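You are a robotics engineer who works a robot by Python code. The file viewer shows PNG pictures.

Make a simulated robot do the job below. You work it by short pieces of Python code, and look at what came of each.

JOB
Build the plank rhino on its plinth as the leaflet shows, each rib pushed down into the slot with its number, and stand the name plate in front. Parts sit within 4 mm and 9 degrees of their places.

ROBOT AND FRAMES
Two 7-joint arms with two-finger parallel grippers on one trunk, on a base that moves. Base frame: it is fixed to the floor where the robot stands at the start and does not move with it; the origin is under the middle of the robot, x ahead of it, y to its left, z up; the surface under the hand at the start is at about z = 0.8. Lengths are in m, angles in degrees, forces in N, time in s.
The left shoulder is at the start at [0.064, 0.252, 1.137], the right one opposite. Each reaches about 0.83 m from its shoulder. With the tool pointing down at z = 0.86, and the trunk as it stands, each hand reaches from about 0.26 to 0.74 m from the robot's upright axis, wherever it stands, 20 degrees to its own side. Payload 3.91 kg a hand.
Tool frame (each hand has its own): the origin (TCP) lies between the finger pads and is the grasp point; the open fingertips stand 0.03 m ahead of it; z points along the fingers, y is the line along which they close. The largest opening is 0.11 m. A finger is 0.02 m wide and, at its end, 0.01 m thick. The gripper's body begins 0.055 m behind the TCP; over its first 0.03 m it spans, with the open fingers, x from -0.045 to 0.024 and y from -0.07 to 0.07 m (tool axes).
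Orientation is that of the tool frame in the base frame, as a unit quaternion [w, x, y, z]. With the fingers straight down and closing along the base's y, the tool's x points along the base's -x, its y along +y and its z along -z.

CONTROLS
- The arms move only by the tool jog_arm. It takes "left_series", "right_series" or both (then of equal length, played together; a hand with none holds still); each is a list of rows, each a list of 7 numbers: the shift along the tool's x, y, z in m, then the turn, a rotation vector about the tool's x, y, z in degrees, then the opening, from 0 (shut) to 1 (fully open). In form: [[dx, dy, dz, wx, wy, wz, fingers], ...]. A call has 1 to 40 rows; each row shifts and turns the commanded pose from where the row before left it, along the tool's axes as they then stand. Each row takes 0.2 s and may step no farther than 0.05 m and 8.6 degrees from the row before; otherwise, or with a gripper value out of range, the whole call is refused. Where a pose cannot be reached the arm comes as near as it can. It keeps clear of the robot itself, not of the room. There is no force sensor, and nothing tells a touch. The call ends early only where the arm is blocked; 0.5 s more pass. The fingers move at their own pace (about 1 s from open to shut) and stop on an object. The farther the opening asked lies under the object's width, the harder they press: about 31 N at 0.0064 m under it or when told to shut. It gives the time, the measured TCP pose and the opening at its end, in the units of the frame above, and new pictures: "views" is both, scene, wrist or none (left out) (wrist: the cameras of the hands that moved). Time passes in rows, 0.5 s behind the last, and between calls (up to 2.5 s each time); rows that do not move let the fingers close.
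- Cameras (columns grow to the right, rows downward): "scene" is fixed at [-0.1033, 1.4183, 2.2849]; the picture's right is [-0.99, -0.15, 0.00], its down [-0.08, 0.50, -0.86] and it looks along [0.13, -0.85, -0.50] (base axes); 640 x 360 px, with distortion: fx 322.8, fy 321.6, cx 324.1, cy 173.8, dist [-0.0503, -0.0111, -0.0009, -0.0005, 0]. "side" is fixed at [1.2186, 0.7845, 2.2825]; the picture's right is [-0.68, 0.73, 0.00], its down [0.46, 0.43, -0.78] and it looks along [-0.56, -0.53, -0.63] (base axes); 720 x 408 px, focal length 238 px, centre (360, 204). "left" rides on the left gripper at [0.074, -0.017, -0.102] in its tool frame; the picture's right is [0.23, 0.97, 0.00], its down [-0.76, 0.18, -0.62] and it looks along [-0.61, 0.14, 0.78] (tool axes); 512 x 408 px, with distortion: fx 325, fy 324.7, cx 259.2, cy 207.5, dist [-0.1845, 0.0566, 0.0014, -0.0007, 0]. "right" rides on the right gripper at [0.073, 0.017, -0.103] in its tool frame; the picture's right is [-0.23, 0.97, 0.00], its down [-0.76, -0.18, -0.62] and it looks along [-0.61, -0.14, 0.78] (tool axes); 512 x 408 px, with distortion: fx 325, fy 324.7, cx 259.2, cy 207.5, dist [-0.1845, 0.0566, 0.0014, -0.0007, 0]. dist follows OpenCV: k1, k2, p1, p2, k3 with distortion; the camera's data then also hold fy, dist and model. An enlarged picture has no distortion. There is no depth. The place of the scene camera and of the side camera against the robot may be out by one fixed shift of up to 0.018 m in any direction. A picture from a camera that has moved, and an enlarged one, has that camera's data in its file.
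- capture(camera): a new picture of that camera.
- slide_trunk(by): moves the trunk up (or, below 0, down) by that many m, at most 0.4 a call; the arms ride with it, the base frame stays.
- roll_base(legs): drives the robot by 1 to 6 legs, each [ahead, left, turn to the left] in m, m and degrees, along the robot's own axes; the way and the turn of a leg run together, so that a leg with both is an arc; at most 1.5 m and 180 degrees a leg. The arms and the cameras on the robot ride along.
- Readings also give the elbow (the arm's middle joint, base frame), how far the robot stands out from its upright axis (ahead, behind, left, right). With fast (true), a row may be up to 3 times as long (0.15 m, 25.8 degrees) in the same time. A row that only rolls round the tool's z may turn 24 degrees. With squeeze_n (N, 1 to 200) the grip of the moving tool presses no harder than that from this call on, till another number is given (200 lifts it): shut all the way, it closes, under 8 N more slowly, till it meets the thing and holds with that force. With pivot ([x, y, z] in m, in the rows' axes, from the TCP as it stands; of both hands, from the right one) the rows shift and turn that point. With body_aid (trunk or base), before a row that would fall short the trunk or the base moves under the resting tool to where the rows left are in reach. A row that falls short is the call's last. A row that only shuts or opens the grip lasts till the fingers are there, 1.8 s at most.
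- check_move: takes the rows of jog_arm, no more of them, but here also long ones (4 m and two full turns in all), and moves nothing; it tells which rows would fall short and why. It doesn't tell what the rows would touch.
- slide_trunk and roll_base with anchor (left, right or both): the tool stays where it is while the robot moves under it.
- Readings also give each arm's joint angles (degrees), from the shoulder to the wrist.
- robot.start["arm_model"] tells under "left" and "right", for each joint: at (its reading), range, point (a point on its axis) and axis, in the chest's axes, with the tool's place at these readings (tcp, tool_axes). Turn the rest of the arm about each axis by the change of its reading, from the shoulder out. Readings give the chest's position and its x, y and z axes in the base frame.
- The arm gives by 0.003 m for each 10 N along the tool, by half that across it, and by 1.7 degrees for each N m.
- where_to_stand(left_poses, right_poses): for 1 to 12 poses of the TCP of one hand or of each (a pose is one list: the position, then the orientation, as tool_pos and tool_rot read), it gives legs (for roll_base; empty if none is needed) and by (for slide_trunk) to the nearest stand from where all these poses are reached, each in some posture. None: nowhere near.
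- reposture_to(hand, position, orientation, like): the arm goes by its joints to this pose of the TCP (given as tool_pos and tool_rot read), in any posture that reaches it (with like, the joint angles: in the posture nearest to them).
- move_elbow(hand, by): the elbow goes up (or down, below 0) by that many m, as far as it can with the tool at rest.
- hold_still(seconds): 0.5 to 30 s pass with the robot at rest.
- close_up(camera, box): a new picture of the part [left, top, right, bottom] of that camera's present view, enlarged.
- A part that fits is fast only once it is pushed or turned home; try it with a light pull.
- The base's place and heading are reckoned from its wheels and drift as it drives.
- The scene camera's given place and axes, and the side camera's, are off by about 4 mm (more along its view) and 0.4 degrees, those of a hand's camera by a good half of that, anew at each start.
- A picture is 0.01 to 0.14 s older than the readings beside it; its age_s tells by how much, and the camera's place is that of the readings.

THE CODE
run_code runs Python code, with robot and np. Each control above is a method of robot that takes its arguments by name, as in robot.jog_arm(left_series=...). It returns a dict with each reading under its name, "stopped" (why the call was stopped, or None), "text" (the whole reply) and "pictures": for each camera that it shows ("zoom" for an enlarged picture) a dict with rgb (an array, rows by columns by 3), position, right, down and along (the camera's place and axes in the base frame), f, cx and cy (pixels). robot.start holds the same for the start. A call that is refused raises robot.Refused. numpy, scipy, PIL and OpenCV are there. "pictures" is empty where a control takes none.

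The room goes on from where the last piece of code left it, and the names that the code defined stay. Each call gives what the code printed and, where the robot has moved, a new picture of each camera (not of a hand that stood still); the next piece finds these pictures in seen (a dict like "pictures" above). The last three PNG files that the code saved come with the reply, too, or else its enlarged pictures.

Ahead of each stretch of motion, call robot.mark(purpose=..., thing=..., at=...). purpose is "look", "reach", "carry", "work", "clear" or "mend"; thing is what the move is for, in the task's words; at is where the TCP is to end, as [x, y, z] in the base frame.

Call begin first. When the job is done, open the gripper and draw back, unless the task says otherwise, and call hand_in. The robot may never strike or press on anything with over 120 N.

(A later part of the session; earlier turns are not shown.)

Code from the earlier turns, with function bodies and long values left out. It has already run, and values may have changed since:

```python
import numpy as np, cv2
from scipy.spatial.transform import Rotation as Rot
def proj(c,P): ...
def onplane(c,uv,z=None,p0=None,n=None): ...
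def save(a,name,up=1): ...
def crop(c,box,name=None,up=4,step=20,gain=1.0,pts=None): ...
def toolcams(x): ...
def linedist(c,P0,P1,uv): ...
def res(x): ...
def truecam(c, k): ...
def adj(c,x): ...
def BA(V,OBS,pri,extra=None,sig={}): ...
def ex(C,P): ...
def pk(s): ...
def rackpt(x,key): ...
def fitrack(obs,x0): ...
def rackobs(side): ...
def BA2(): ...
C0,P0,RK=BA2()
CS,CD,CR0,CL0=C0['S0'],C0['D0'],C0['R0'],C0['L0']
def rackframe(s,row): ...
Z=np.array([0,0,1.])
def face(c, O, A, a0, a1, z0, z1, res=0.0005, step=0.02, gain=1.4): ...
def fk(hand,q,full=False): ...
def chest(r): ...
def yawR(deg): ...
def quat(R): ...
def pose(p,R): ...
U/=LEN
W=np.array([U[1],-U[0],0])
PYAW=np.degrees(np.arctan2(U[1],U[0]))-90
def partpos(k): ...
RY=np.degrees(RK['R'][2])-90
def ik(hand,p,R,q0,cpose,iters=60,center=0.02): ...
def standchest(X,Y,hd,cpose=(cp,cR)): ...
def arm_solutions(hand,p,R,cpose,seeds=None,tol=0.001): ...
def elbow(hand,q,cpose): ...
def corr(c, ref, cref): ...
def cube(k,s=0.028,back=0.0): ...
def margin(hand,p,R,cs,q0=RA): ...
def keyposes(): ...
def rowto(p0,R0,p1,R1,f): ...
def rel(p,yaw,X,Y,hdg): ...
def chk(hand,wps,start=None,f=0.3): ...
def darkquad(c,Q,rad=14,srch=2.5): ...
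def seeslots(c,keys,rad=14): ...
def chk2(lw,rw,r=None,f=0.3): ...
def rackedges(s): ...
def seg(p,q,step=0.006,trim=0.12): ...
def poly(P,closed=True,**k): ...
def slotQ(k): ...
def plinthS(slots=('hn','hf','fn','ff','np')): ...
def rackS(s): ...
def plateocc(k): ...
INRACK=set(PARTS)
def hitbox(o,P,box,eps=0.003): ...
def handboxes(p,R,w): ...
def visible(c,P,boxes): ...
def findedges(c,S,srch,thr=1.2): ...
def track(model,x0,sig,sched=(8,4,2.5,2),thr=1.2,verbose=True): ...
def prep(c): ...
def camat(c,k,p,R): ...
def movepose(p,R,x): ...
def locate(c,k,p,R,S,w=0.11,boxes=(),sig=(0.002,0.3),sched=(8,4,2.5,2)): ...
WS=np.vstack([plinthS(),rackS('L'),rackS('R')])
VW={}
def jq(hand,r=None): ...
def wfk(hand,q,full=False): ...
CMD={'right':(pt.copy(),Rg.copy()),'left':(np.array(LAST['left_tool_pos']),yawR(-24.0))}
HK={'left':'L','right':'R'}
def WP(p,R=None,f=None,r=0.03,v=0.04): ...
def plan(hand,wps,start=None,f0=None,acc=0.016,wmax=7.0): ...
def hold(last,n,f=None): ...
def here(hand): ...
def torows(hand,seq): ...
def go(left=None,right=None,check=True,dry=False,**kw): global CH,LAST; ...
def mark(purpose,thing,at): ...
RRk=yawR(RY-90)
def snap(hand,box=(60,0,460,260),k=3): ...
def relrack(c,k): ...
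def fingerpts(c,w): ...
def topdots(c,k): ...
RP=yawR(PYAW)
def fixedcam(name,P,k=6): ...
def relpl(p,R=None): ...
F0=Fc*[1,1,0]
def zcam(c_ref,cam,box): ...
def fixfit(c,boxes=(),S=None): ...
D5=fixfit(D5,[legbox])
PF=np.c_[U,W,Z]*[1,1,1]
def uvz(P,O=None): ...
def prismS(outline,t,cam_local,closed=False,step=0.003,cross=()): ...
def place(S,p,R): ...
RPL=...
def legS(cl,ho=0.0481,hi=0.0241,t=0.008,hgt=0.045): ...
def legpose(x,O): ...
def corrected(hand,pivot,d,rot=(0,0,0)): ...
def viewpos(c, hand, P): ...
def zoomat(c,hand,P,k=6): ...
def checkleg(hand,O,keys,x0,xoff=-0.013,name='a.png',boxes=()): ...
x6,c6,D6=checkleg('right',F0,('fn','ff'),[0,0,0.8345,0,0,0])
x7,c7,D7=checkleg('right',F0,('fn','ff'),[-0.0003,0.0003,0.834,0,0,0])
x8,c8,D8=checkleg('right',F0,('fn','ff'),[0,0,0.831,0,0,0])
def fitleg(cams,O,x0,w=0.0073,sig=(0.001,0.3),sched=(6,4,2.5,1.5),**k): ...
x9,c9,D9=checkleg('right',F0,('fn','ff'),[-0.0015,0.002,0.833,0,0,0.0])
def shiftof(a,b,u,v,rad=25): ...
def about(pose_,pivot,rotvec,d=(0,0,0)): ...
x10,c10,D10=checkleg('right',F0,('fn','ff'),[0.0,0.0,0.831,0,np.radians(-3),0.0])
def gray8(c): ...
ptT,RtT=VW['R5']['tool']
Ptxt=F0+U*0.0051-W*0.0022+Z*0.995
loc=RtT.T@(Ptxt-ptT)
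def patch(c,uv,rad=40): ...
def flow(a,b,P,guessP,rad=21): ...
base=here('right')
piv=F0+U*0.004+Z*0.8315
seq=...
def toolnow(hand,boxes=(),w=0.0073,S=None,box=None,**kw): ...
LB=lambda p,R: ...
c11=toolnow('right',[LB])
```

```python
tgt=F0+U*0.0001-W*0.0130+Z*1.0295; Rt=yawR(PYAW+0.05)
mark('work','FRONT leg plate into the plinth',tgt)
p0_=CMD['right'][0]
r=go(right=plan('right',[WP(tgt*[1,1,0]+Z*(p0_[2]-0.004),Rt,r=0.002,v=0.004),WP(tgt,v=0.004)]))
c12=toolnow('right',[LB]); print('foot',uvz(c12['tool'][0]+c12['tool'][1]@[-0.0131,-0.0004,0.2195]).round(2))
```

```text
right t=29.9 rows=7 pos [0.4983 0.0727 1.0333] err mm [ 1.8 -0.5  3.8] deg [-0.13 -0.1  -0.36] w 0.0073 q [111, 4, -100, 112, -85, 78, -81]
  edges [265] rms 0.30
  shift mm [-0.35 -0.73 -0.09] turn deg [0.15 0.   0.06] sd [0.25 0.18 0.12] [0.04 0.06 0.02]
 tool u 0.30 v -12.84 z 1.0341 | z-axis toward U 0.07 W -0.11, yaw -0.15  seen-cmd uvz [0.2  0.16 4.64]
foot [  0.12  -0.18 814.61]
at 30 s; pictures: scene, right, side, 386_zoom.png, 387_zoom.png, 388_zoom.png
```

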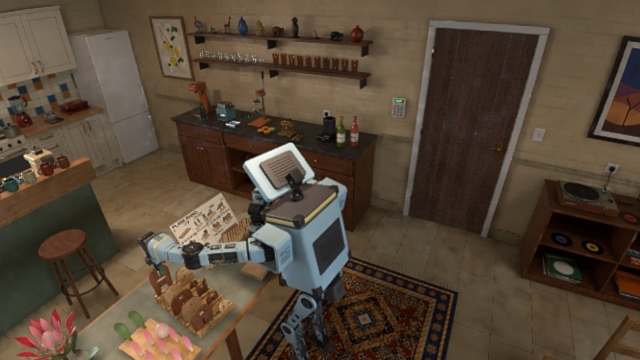

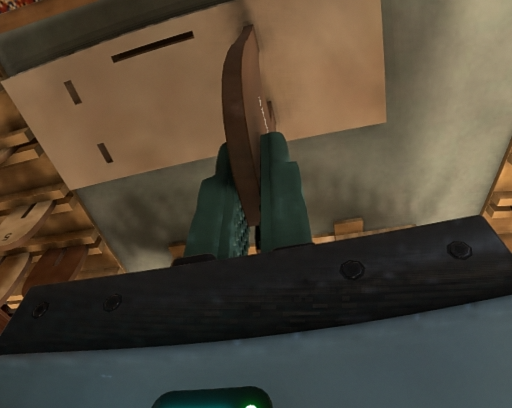

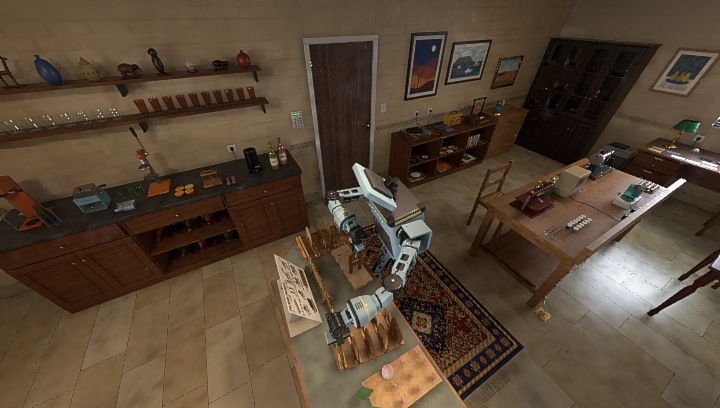

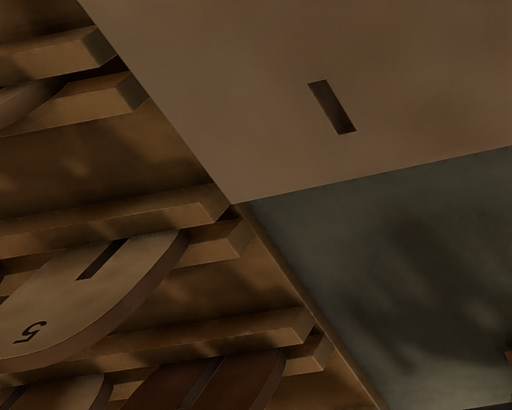

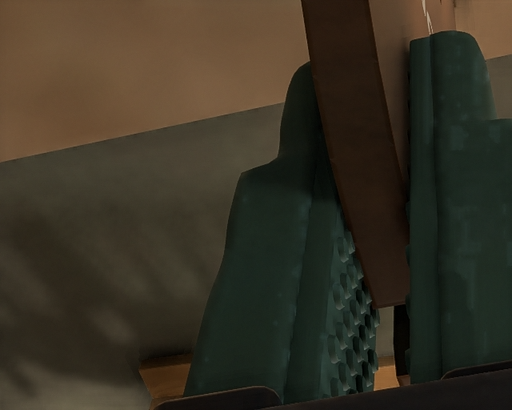

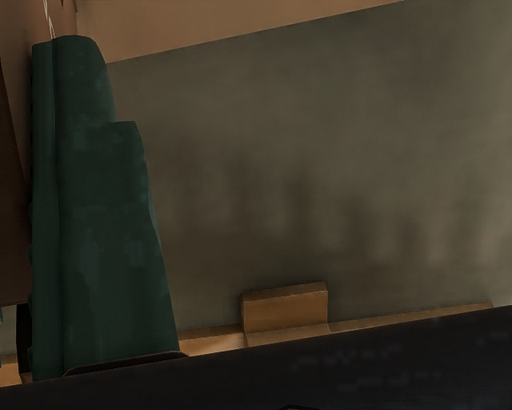

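```python
p0_,R0_,_=here('right')
r=go(right=[(p0_+Z*dz,R0_,0.0) for dz in(0.003,0.0058,0.0068,0.0068)])
c13=toolnow('right',[LB]); print('foot',uvz(c13['tool'][0]+c13['tool'][1]@[-0.0131,-0.0004,0.2195]).round(2))
save(np.zeros((8,8,3),np.uint8),'a.png')
```

```text
right t=30.7 rows=4 pos [0.4979 0.0736 1.0348] err mm [ 1.4  0.4 -1.5] deg [-0.13 -0.1  -0.36] w 0.0073 q [112, 4, -99, 112, -85, 79, -81]
  edges [272] rms 0.29
  shift mm [-0.75 -0.8   0.22] turn deg [0.08 0.07 0.09] sd [0.25 0.18 0.12] [0.04 0.06 0.02]
 tool u 0.76 v -13.00 z 1.0370 | z-axis toward U 0.04 W -0.07, yaw -0.12  seen-cmd uvz [0.66 0.   0.75]
foot [  0.48  -0.18 817.53]
at 31 s; pictures: scene, side, a.png
```

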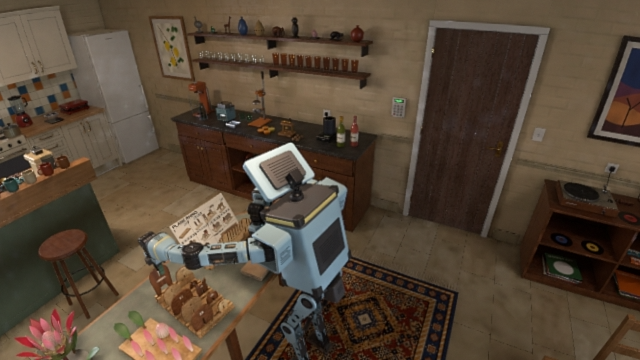

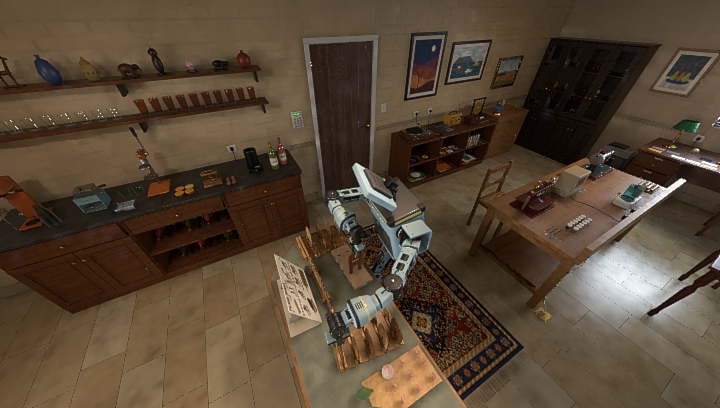

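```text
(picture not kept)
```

```python
D13=fixfit(fixedcam('side',[F0+Z*0.83,F0+Z*1.0]),[LB(*c13['tool'])])
pt_,Rt=c13['tool']; G=pt_+Rt@loc; uv=flow(D5,D13,Ptxt,G); print('from hand cam',uvz(G).round(2),'from side cam',uvz(onplane(D13,uv,p0=G,n=U)[0]).round(2), 'home would be',974.6-18)
print([shiftof(VW['R5'],c13,u,v).tolist() for u,v in((915,400),(920,770))])
print(robot.capture(camera='right')['pictures']['right']['position'],truecam(c13,'R')['tool'][0])
save(face(D13,F0+U*0.0044,W,-0.08,0.08,0.80,1.07,res=0.00025,step=0.01,gain=2),'a.png')
```

```text
edges [166] rms 0.25
  picture shift [-0.1133  0.1709] [0.1379 0.1161]
from hand cam [  4.63  -0.14 959.41] from side cam [  4.63  -0.47 959.47] home would be 956.6
[[-0.65, -1.21], [-0.03, 0.15]]
[0.4313 0.111  1.1398] [0.4986 0.0751 1.0364]
at 31 s; pictures: a.png
```

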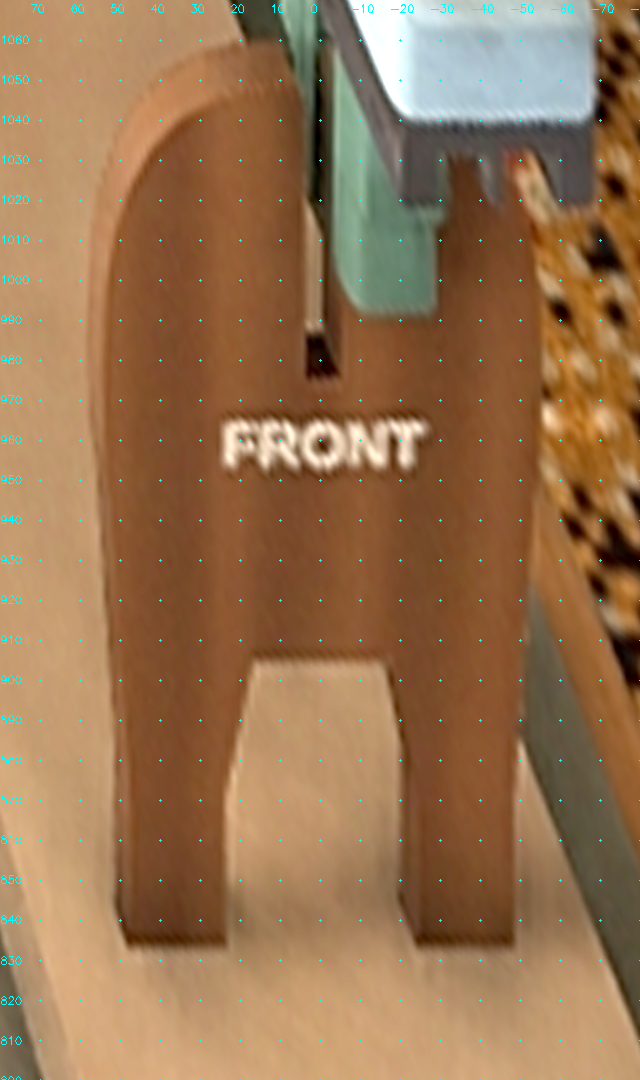

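```python
p0_,R0_,_=here('right'); b=p0_*[1,1,0]-U*0.0003
r=go(right=[(b+Z*z,R0_,0.0) for z in(1.033,1.030,1.027,1.025,1.0245,1.0245)])
c14=toolnow('right',[LB]); print('foot',uvz(c14['tool'][0]+c14['tool'][1]@[-0.0131,-0.0004,0.2195]).round(2))
D14=fixfit(fixedcam('side',[F0+Z*0.83,F0+Z*1.0]),[LB(*c14['tool'])])
pt_,Rt=c14['tool']; G=pt_+Rt@loc; uv=flow(D5,D14,Ptxt,G); print('from hand cam',uvz(G).round(2),'from side cam',uvz(onplane(D14,uv,p0=G,n=U)[0]).round(2), 'home would be',974.6-18)
save(face(D14,F0+U*0.0044,W,-0.08,0.08,0.80,1.07,res=0.0005,step=0.01,gain=2),'a.png')
```

```text
right t=32.0 rows=6 pos [0.4976 0.0737 1.0331] err mm [1.2 0.8 8.6] deg [-0.23  0.03 -0.36] w 0.0073 q [111, 3, -100, 112, -85, 79, -81]
  edges [265] rms 0.30
  shift mm [-1.18  0.17  0.06] turn deg [ 0.13 -0.    0.14] sd [0.25 0.18 0.12] [0.04 0.06 0.02]
 tool u 1.39 v -12.84 z 1.0341 | z-axis toward U -0.09 W -0.08, yaw -0.16  seen-cmd uvz [1.59 0.16 9.57]
foot [  0.61  -0.03 814.55]
  edges [165] rms 0.25
  picture shift [-0.0871  0.1546] [0.1382 0.1159]
from hand cam [  5.08   0.02 956.42] from side cam [  5.08  -0.18 956.69] home would be 956.6
at 32 s; pictures: scene, side, a.png
```

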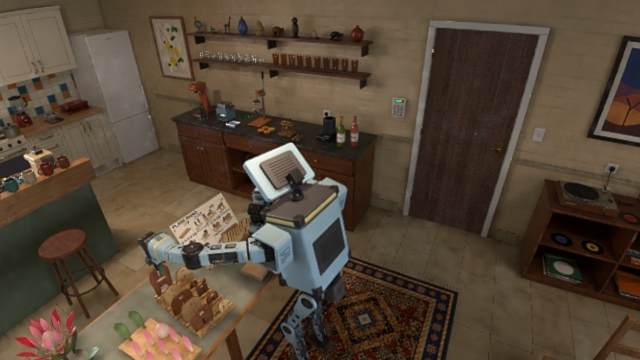

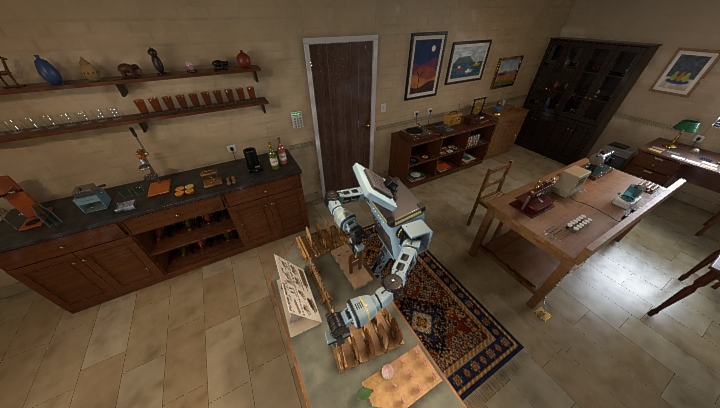

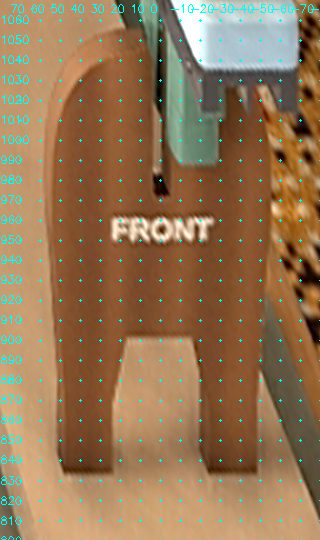

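```python
p0_,R0_,_=here('right'); b=p0_*[1,1,0]
r=go(right=[(b+Z*z,R0_,0.0) for z in(1.029,1.033,1.035,1.0358,1.0358)])
c15=toolnow('right',[LB]); print('foot',uvz(c15['tool'][0]+c15['tool'][1]@[-0.0131,-0.0004,0.2195]).round(2))
D15=fixfit(fixedcam('side',[F0+Z*0.83,F0+Z*1.0]),[LB(*c15['tool'])])
pt_,Rt=c15['tool']; G=pt_+Rt@loc; uv=flow(D5,D15,Ptxt,G); print('from hand cam',uvz(G).round(2),'from side cam',uvz(onplane(D15,uv,p0=G,n=U)[0]).round(2), 'home would be',974.6-18)
save(face(D15,F0+U*0.0044,W,-0.08,0.08,0.80,1.07,res=0.0005,step=0.01,gain=2),'a.png')
```

```text
right t=33.1 rows=5 pos [0.4961 0.0724 1.0359] err mm [-0.3 -0.5  0.1] deg [-0.13 -0.1  -0.36] w 0.0073 q [112, 4, -99, 112, -85, 79, -81]
  edges [272] rms 0.30
  shift mm [-0.67 -0.18  0.67] turn deg [ 0.16  0.01 -0.01] sd [0.25 0.18 0.12] [0.04 0.06 0.02]
 tool u 0.79 v -13.11 z 1.0375 | z-axis toward U 0.03 W -0.03, yaw -0.12  seen-cmd uvz [ 0.99 -0.11  1.72]
foot [  0.49  -0.15 818.02]
  edges [167] rms 0.26
  picture shift [-0.0972  0.1625] [0.1366 0.1156]
from hand cam [  4.66  -0.2  959.89] from side cam [  4.66  -0.3  959.86] home would be 956.6
at 33 s; pictures: scene, right, side, a.png
```

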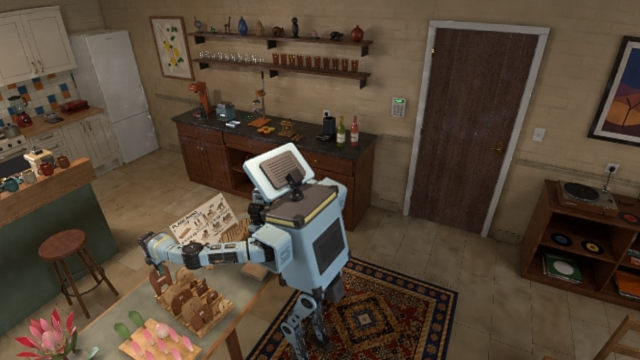

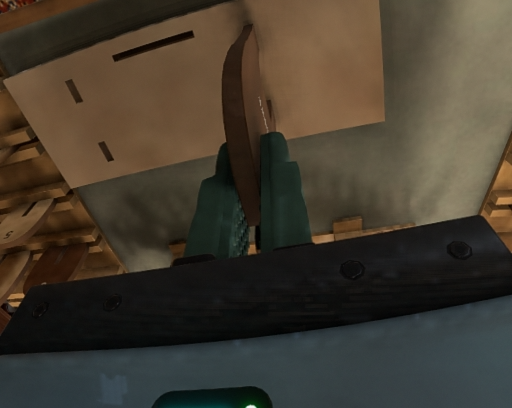

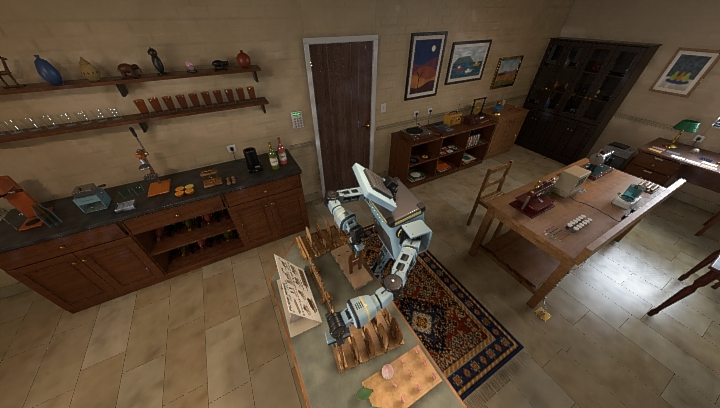

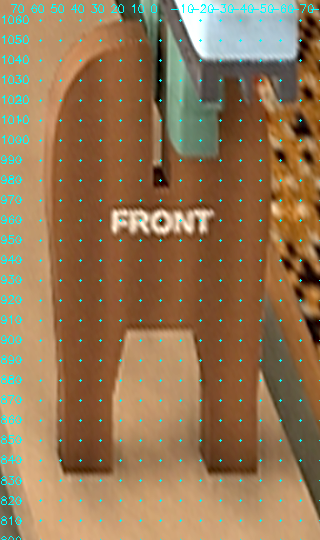

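```python
FOOT={'right':np.array([-0.0131,-0.0004,0.2195])}
def footpose(hand,O,u,v,z,al=0,be=0,yaw=0,off=(0,0,0),loc=None,base=None):
    """commanded tool pose that puts the held part's reference point at u,v (mm from O) and z (m); al leans the top to +U, be to +W"""
    R=Rot.from_rotvec(Z*np.radians(yaw)).as_matrix()@Rot.from_rotvec(-W*np.radians(al)+U*np.radians(be)).as_matrix()@(RP if base is None else base)
    p=O*[1,1,0]+U*u*1e-3+W*v*1e-3+Z*z-R@(FOOT[hand] if loc is None else loc)-PF@np.array(off)*1e-3
    return (p,R,0.0)
print('be check',footpose('right',F0,0,0,0.83,0,3)[0]@W-footpose('right',F0,0,0,0.83,0,0)[0]@W)
mark('mend','FRONT leg plate',CMD['right'][0])
o=(0.6,0,0.5)
p0_,R0_,_=here('right')
seq=[(p0_+Z*dz,R0_,0.0) for dz in(0.004,0.011,0.019,0.027,0.031)]+[footpose('right',F0,*a,off=o,yaw=0.1) for a in((-0.4,0.1,0.849,1),(-0.8,0.2,0.844,2.2),(-1.1,0.3,0.838,3),(-1.2,0.3,0.8355,3))]
r=go(right=seq)
c16=toolnow('right',[LB]); print('foot',uvz(c16['tool'][0]+c16['tool'][1]@FOOT['right']).round(2))
save(np.hstack([np.clip(zoomat(c16,'right',P0[n])['rgb']*2.0,0,255).astype(np.uint8) for n in('fn','ff')]),'a.png',1.2)
```

```text
be check 0.011505695490041268
right t=35.2 rows=9 pos [0.5002 0.0827 1.0542] err mm [ 0.9 -0.   0. ] deg [-0.1   0.19  0.17] w 0.0073 q [114, 0, -98, 109, -81, 82, -81]
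  edges [304] rms 0.30
  shift mm [-0.63  0.73  0.15] turn deg [0.18 0.04 0.11] sd [0.22 0.15 0.14] [0.03 0.05 0.02]
 tool u 10.78 v -13.66 z 1.0548 | z-axis toward U -2.92 W -0.15, yaw 0.29  seen-cmd uvz [ 0.71 -0.84  0.64]
foot [ -0.76  -1.11 835.59]
at 35 s; pictures: scene, right, side, a.png
```

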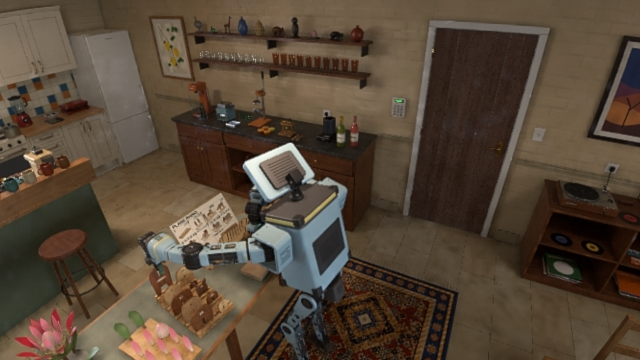

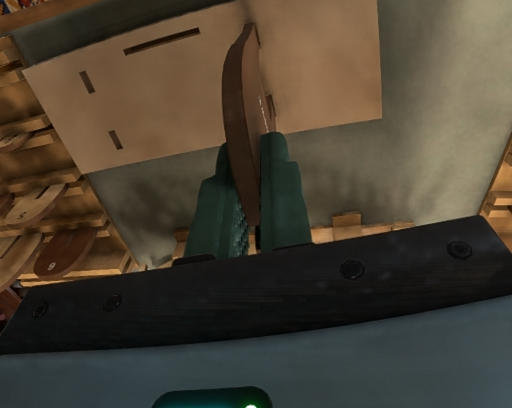

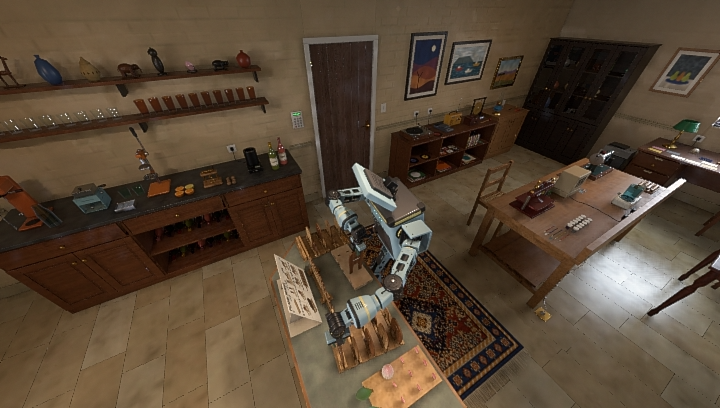

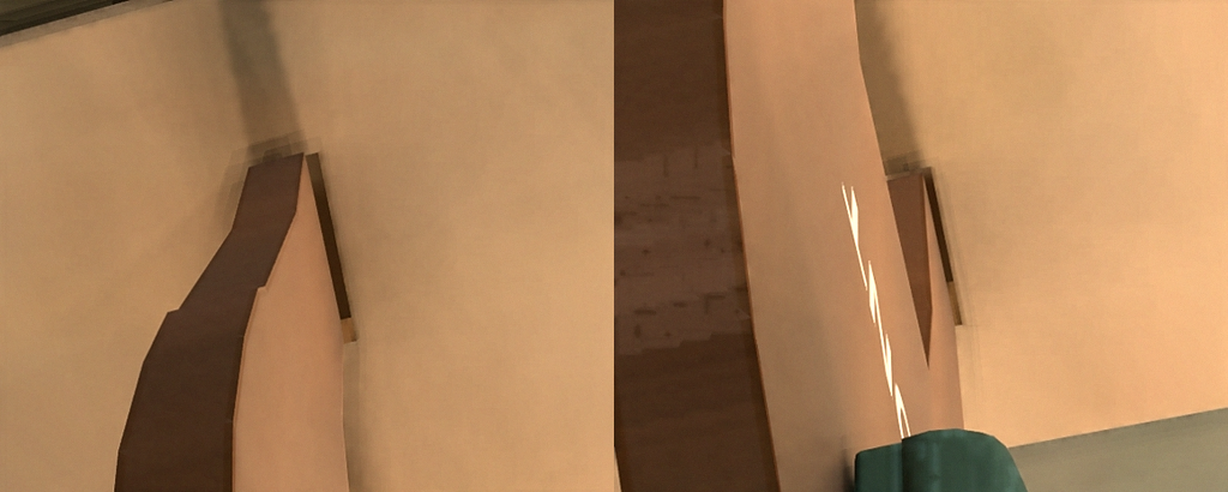

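```python
o=(1.0,-1.2,0.6)
mark('work','FRONT leg plate into the plinth',F0-W*0.013+Z*1.034)
seq=[footpose('right',F0,*a,off=o,yaw=0.0) for a in((-1.1,-0.5,0.8330,3),(-1.1,-0.2,0.8312,3),(-0.9,0.8,0.8306,3),(0.0,1.2,0.8304,3),(1.2,0.6,0.830,3),(1.6,0,0.829,2.7),(1.2,0,0.8265,2.0))]
r=go(right=seq)
c17=toolnow('right',[LB]); print('foot',uvz(c17['tool'][0]+c17['tool'][1]@FOOT['right']).round(2))
save(np.hstack([np.clip(zoomat(c17,'right',P0[n])['rgb']*2.0,0,255).astype(np.uint8) for n in('fn','ff')]),'a.png',1.2)
```

```text
right t=36.9 rows=7 pos [0.5009 0.0803 1.0506] err mm [ 1.2 -0.5  5.3] deg [-0.41  0.13  0.05] w 0.0073 q [114, 1, -98, 110, -82, 81, -81]
  edges [300] rms 0.29
  shift mm [-1.96  0.86  0.91] turn deg [0.1  0.05 0.13] sd [0.22 0.15 0.14] [0.03 0.05 0.02]
 tool u 9.34 v -12.72 z 1.0517 | z-axis toward U -2.34 W -0.04, yaw 0.09  seen-cmd uvz [ 1.08 -0.82  6.41]
foot [ -0.02   0.21 832.35]
at 37 s; pictures: scene, right, side, a.png
```

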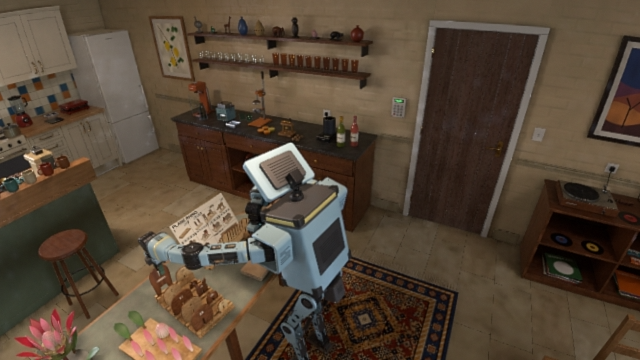

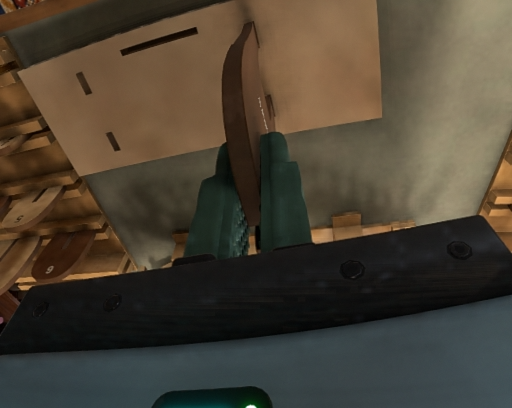

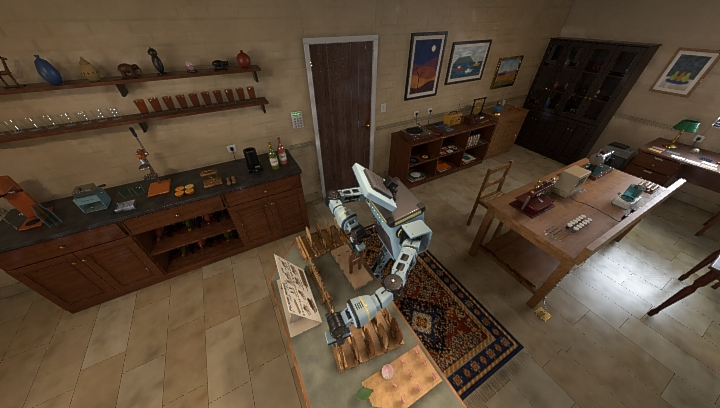

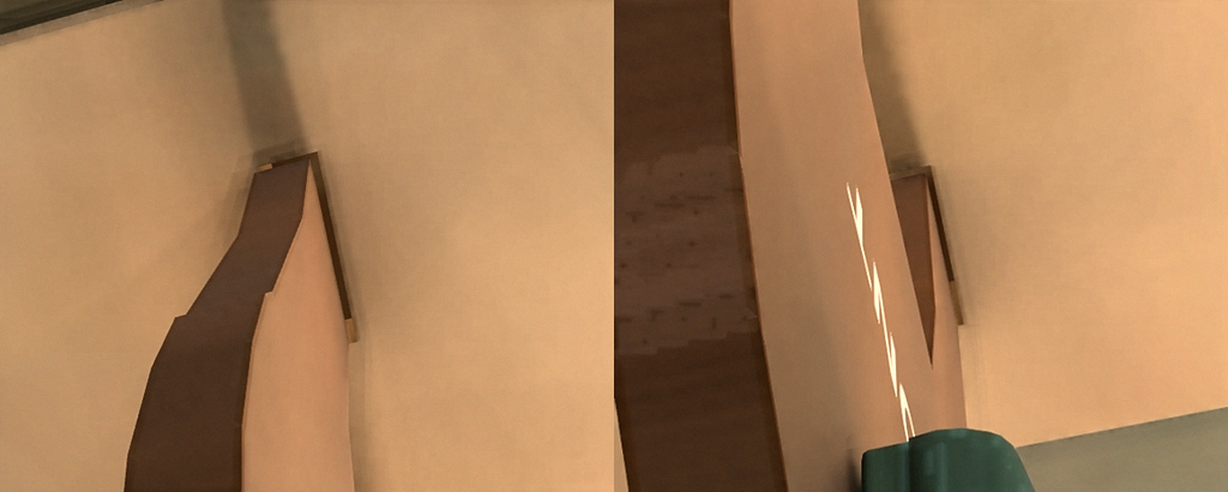

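```python
seq=[footpose('right',F0,*a,off=o,yaw=0.0) for a in((1.6,0,0.8295,2.2),(2.6,0,0.8303,2.2),(3.6,0,0.8303,2.2),(4.0,0,0.829,2.0),(3.0,0,0.827,1.8))]
r=go(right=seq)
c18=toolnow('right',[LB]); print('foot',uvz(c18['tool'][0]+c18['tool'][1]@FOOT['right']).round(2))
save(np.hstack([np.clip(zoomat(c18,'right',P0[n])['rgb']*2.0,0,255).astype(np.uint8) for n in('fn','ff')]),'a.png',1.2)
```

```text
right t=38.4 rows=5 pos [0.5013 0.0807 1.0505] err mm [ 1.3 -1.   4.7] deg [-0.38  0.15  0.05] w 0.0073 q [114, 1, -98, 110, -82, 81, -82]
  edges [285] rms 0.29
  shift mm [-0.44  0.63 -0.12] turn deg [0.07 0.01 0.08] sd [0.23 0.18 0.14] [0.04 0.05 0.02]
 tool u 9.88 v -12.51 z 1.0516 | z-axis toward U -2.24 W -0.11, yaw 0.16  seen-cmd uvz [ 0.58 -0.61  5.86]
foot [  0.94   0.17 832.29]
at 38 s; pictures: scene, side, a.png
```

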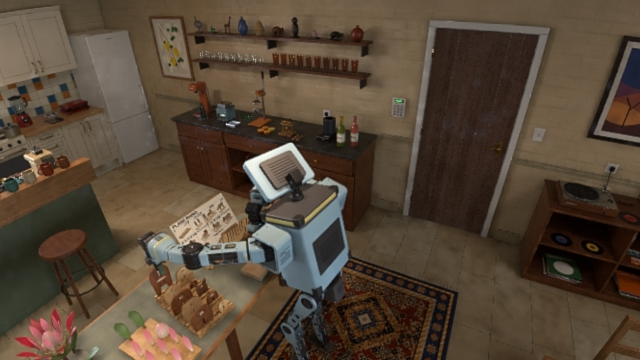

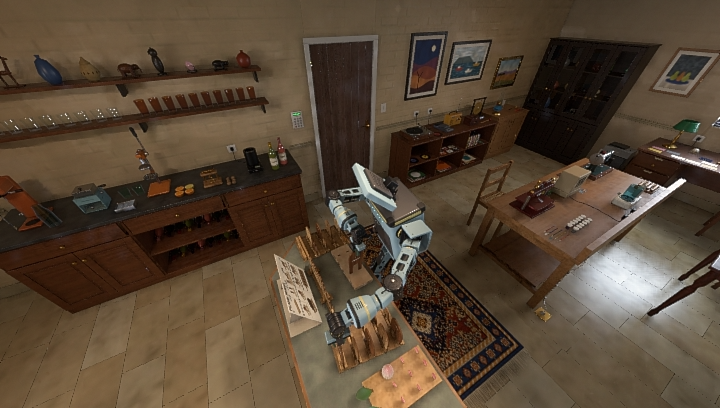

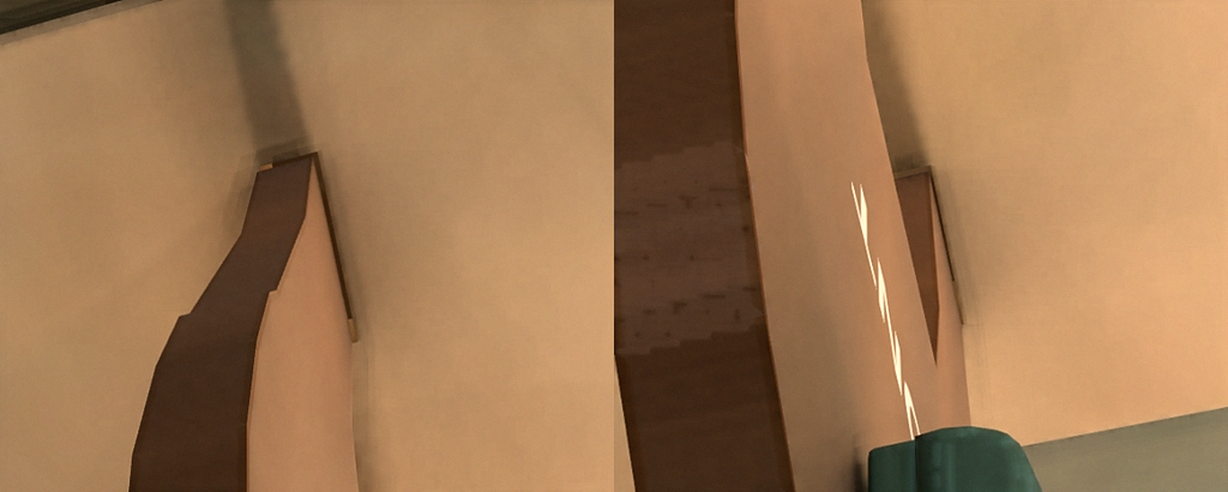

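```python
x18,c18,D18=checkleg('right',F0,('fn','ff'),[-0.0002,0.0002,0.8325,0,np.radians(-2.3),0.003],name='b.png')
seq=[footpose('right',F0,*a,off=o,yaw=-0.3) for a in((4.0,0,0.8295,2.0),(5.0,0,0.8308,2.0),(5.5,0,0.8314,2.0),(5.5,0,0.8314,2.0),(4.5,0,0.830,2.0),(3.0,0,0.828,1.8))]
r=go(right=seq)
x19,c19,D19=checkleg('right',F0,('fn','ff'),[0.0002,0.0,0.8325,0,np.radians(-2.1),0.0])
print('foot',uvz(c19['tool'][0]+c19['tool'][1]@FOOT['right']).round(2))
```

```text
edges [285] rms 0.29
  shift mm [-0.44  0.62 -0.11] turn deg [0.07 0.01 0.08] sd [0.23 0.18 0.14] [0.04 0.05 0.02]
 tool u 9.88 v -12.51 z 1.0516 | z-axis toward U -2.24 W -0.11, yaw 0.16  seen-cmd [-0.43  0.72  5.86]
  edges [167] rms 0.26
  picture shift [-0.0713  0.1224] [0.1378 0.1167]
  edges [58, 38, 114] rms 0.25
  leg foot u,v,z [ -0.26   0.01 832.88] turn about U,W,Z [-0.21 -2.7   0.3 ] sd [0.05 0.07 0.36] [0.2  0.11 0.03]
right t=40.0 rows=6 pos [0.5011 0.0816 1.0476] err mm [ 1.  -0.2  0.8] deg [-0.62  0.07 -0.01] w 0.0073 q [114, 1, -99, 110, -82, 81, -81]
  edges [281] rms 0.30
  shift mm [-1.93  0.9   0.8 ] turn deg [0.07 0.06 0.12] sd [0.25 0.18 0.14] [0.04 0.06 0.02]
 tool u 10.47 v -12.42 z 1.0479 | z-axis toward U -2.29 W 0.00, yaw -0.15  seen-cmd [-0.24  1.21  1.1 ]
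  edges [158] rms 0.24
  picture shift [-0.0677  0.1662] [0.14   0.1211]
  edges [59, 30, 118] rms 0.31
  leg foot u,v,z [  0.31   0.09 832.43] turn about U,W,Z [ 0.26 -2.66  0.01] sd [0.06 0.09 0.39] [0.2  0.12 0.04]
foot [  1.25   0.68 828.58]
at 40 s; pictures: scene, right, side, b.png, a.png
```

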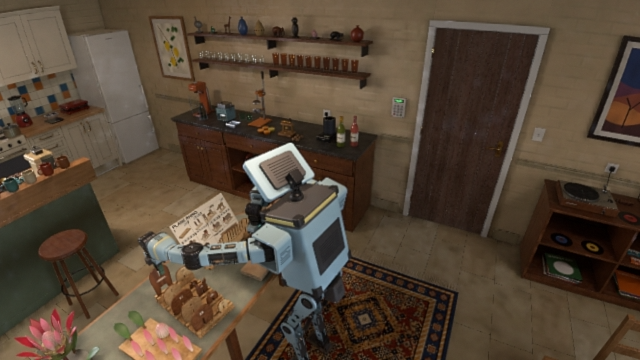

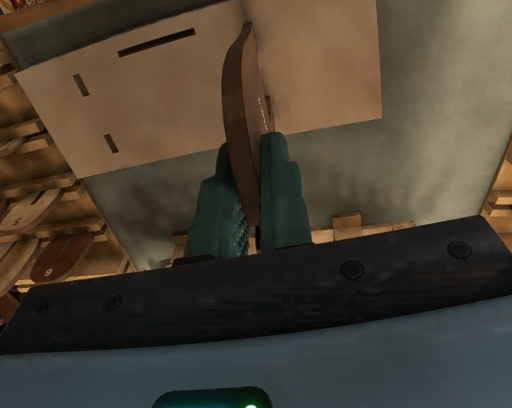

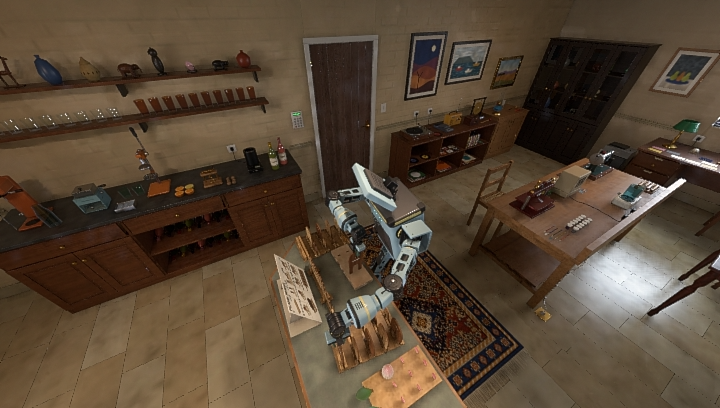

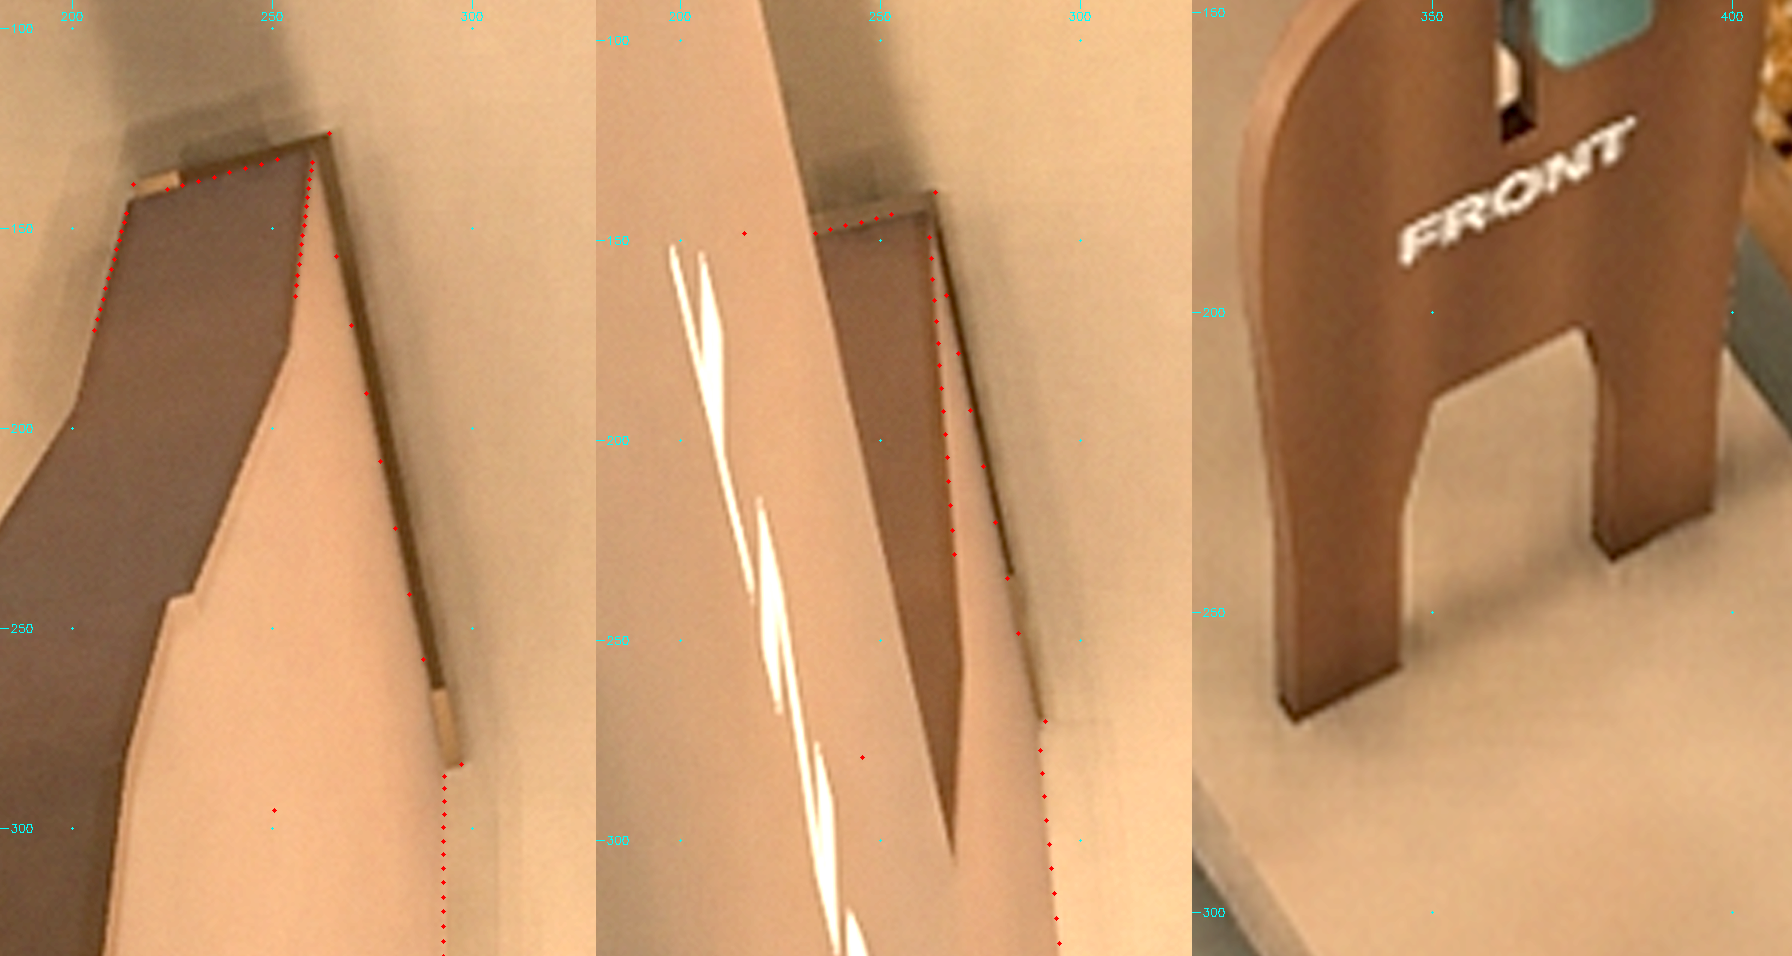

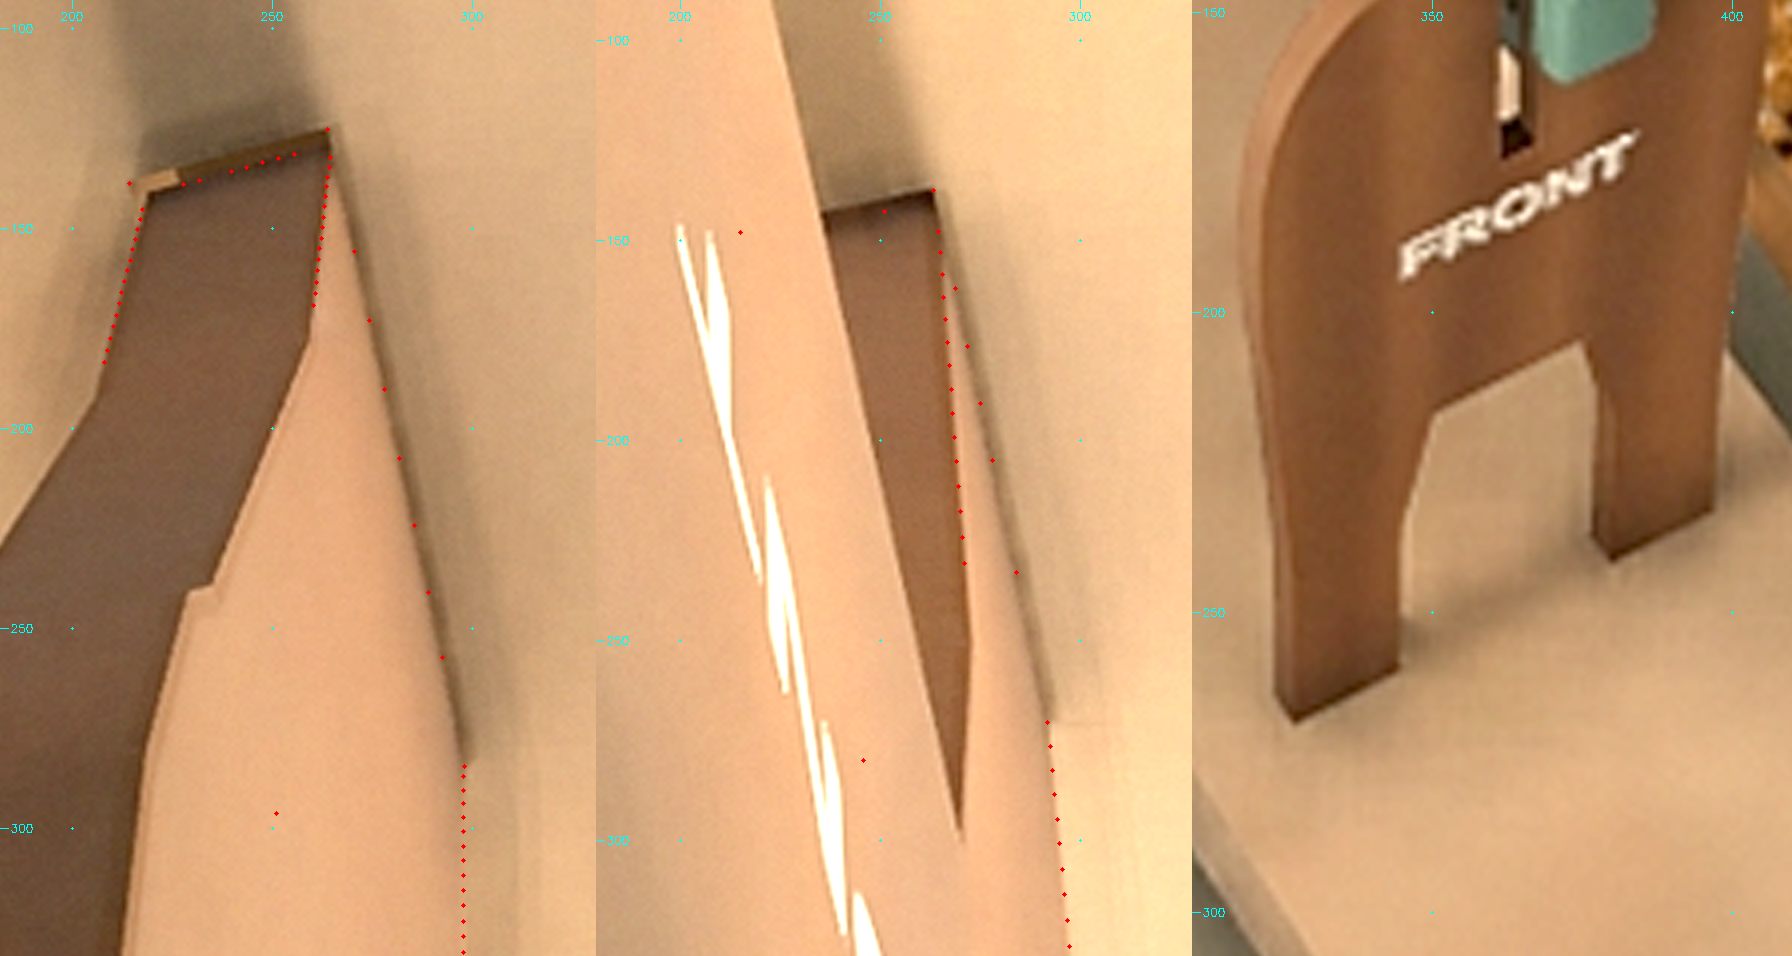

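```python
o=(0.9,-0.4,0.6)
seq=[footpose('right',F0,*a,off=o,yaw=-0.1) for a in((1.5,0,0.826,1.2),(0.6,0,0.8235,0.5),(0.2,0,0.820,0.1),(0,0,0.816,0),(0,0,0.812,0),(0,0,0.808,0),(0,0,0.806,0),(0,0,0.806,0),(0,0,0.806,0),(0,0,0.810,0),(0,0,0.8135,0),(0,0,0.8150,0),(0,0,0.8155,0),(0,0,0.8155,0))]
r=go(right=seq)
c20=toolnow('right',[LB]); print('foot',uvz(c20['tool'][0]+c20['tool'][1]@FOOT['right']).round(2))
D20=fixfit(fixedcam('side',[F0+Z*0.83,F0+Z*1.0]),[LB(*c20['tool'])])
pt_,Rt=c20['tool']; G=pt_+Rt@loc; uv=flow(D5,D20,Ptxt,G); print('from hand cam',uvz(G).round(2),'from side cam',uvz(onplane(D20,uv,p0=G,n=U)[0]).round(2), 'home would be',974.6-18)
save(face(D20,F0+U*0.0044,W,-0.08,0.08,0.80,1.07,res=0.0005,step=0.01,gain=2),'a.png')
```

```text
right t=42.8 rows=14 pos [0.4967 0.072  1.0365] err mm [ 0.1 -0.6  2.1] deg [ 0.11 -0.02 -0.21] w 0.0073 q [112, 4, -99, 112, -85, 78, -81]
  edges [269] rms 0.31
  shift mm [-1.05  0.18 -0.28] turn deg [0.16 0.15 0.05] sd [0.25 0.18 0.12] [0.04 0.06 0.02]
 tool u 0.31 v -12.52 z 1.0363 | z-axis toward U 0.17 W -0.23, yaw -0.15  seen-cmd uvz [0.79 0.18 1.85]
foot [  0.53  -0.28 816.7 ]
  edges [167] rms 0.25
  picture shift [-0.0952  0.1679] [0.1366 0.1157]
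from hand cam [  4.36   0.13 958.59] from side cam [  4.36  -0.09 958.7 ] home would be 956.6
at 43 s; pictures: scene, right, side, a.png
```

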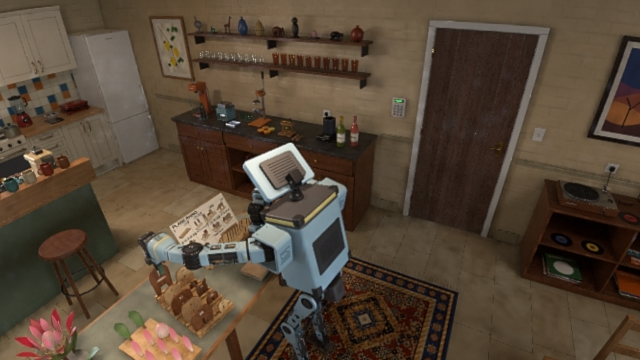

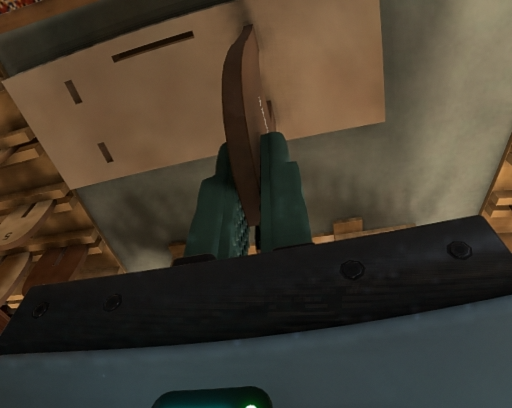

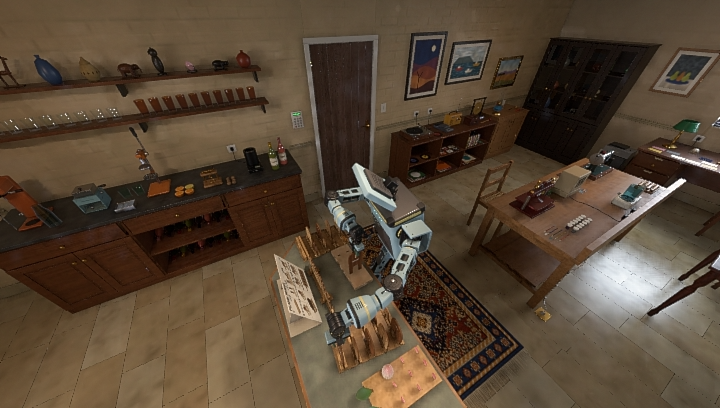

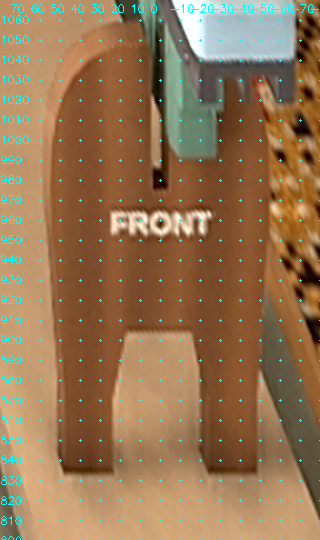

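```python
mark('work','FRONT leg plate into the plinth',F0-W*0.013+Z*1.034)
r=go(right=[footpose('right',F0,0,0,z,0,off=o,yaw=-0.1) for z in(0.8135,0.8122)])
O,A,B=rackframe('R',0)
parkR=partpos('NP')*[1,1,0]-A*0.12+B*0.04+Z*1.09
mark('clear','FRONT leg plate',parkR)
r=go(right=hold(here('right'),1,0.03))
p0_=CMD['right'][0]
r=go(right=plan('right',[WP(p0_+Z*0.11,r=0.04),WP(parkR+Z*0.03+A*0.12+B*0.03,yawR(RY-60),r=0.08),WP(parkR,RRk)]))
INRACK.discard('FRONT')
ML6=snap('left',(110,0,512,260)); VW['L6']=locate(ML6,'L',*truecam(ML6,'L')['tool'],WS,w=0.036,sched=(12,6,3,2)); relrack(VW['L6'],'HIND')
c_=VW['L6']; crop(c_,[200,0,1000,900],'a.png',1,step=100,gain=1.4,pts=np.vstack([c_['found'],fingerpts(c_,0.036),topdots(c_,'HIND')]))
D21=fixfit(fixedcam('side',[F0+Z*0.83,F0+Z*1.06]),[(F0+Z*0.93,RPL,np.array([.056,.0045,.12]))])
save(face(D21,F0+U*0.004,W,-0.08,0.08,0.80,1.07,res=0.0003,step=0.01,gain=2),'b.png')
O,A,B=rackframe('L',4)
save(np.hstack([face(CS,O-B*0.004,A,0.10,0.245,0.84,1.05,res=0.00025,step=0.01),face(VW['L2'],O-B*0.004,A,0.10,0.245,0.84,1.05,res=0.00025,step=0.01)]),'c.png')
```

```text
right t=43.3 rows=2 pos [0.4964 0.0707 1.034 ] err mm [-0.2 -1.9  2.9] deg [-0.02 -0.11 -0.21] w 0.0073 q [112, 4, -100, 112, -85, 78, -81]
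right t=44.1 rows=1 pos [0.4978 0.0728 1.0314] err mm [1.2 0.2 0.3] deg [-0.02 -0.11 -0.21] w 0.0303 q [112, 4, -100, 112, -86, 78, -81]
right t=48.2 rows=19 pos [ 0.3475 -0.3441  1.0889] err mm [-0.9 -0.4 -1.1] deg [ 0.32 -0.05 -0.25] w 0.0303 q [122, 84, -101, 128, -84, 94, -52]
  edges [47] rms 0.46
  shift mm [-0.91 -0.14 -1.44] turn deg [0.14 0.08 0.16] sd [0.6  0.71 0.64] [0.17 0.16 0.08]
HIND tool a 159.8 b -0.32 z 1.0190 tool z axis in A,B deg [-0.03 -0.28] yaw 0.05
  edges [166] rms 0.18
  picture shift [-0.0564  0.1692] [0.1343 0.1151]
at 48 s; pictures: scene, right, side, a.png, b.png, c.png
```

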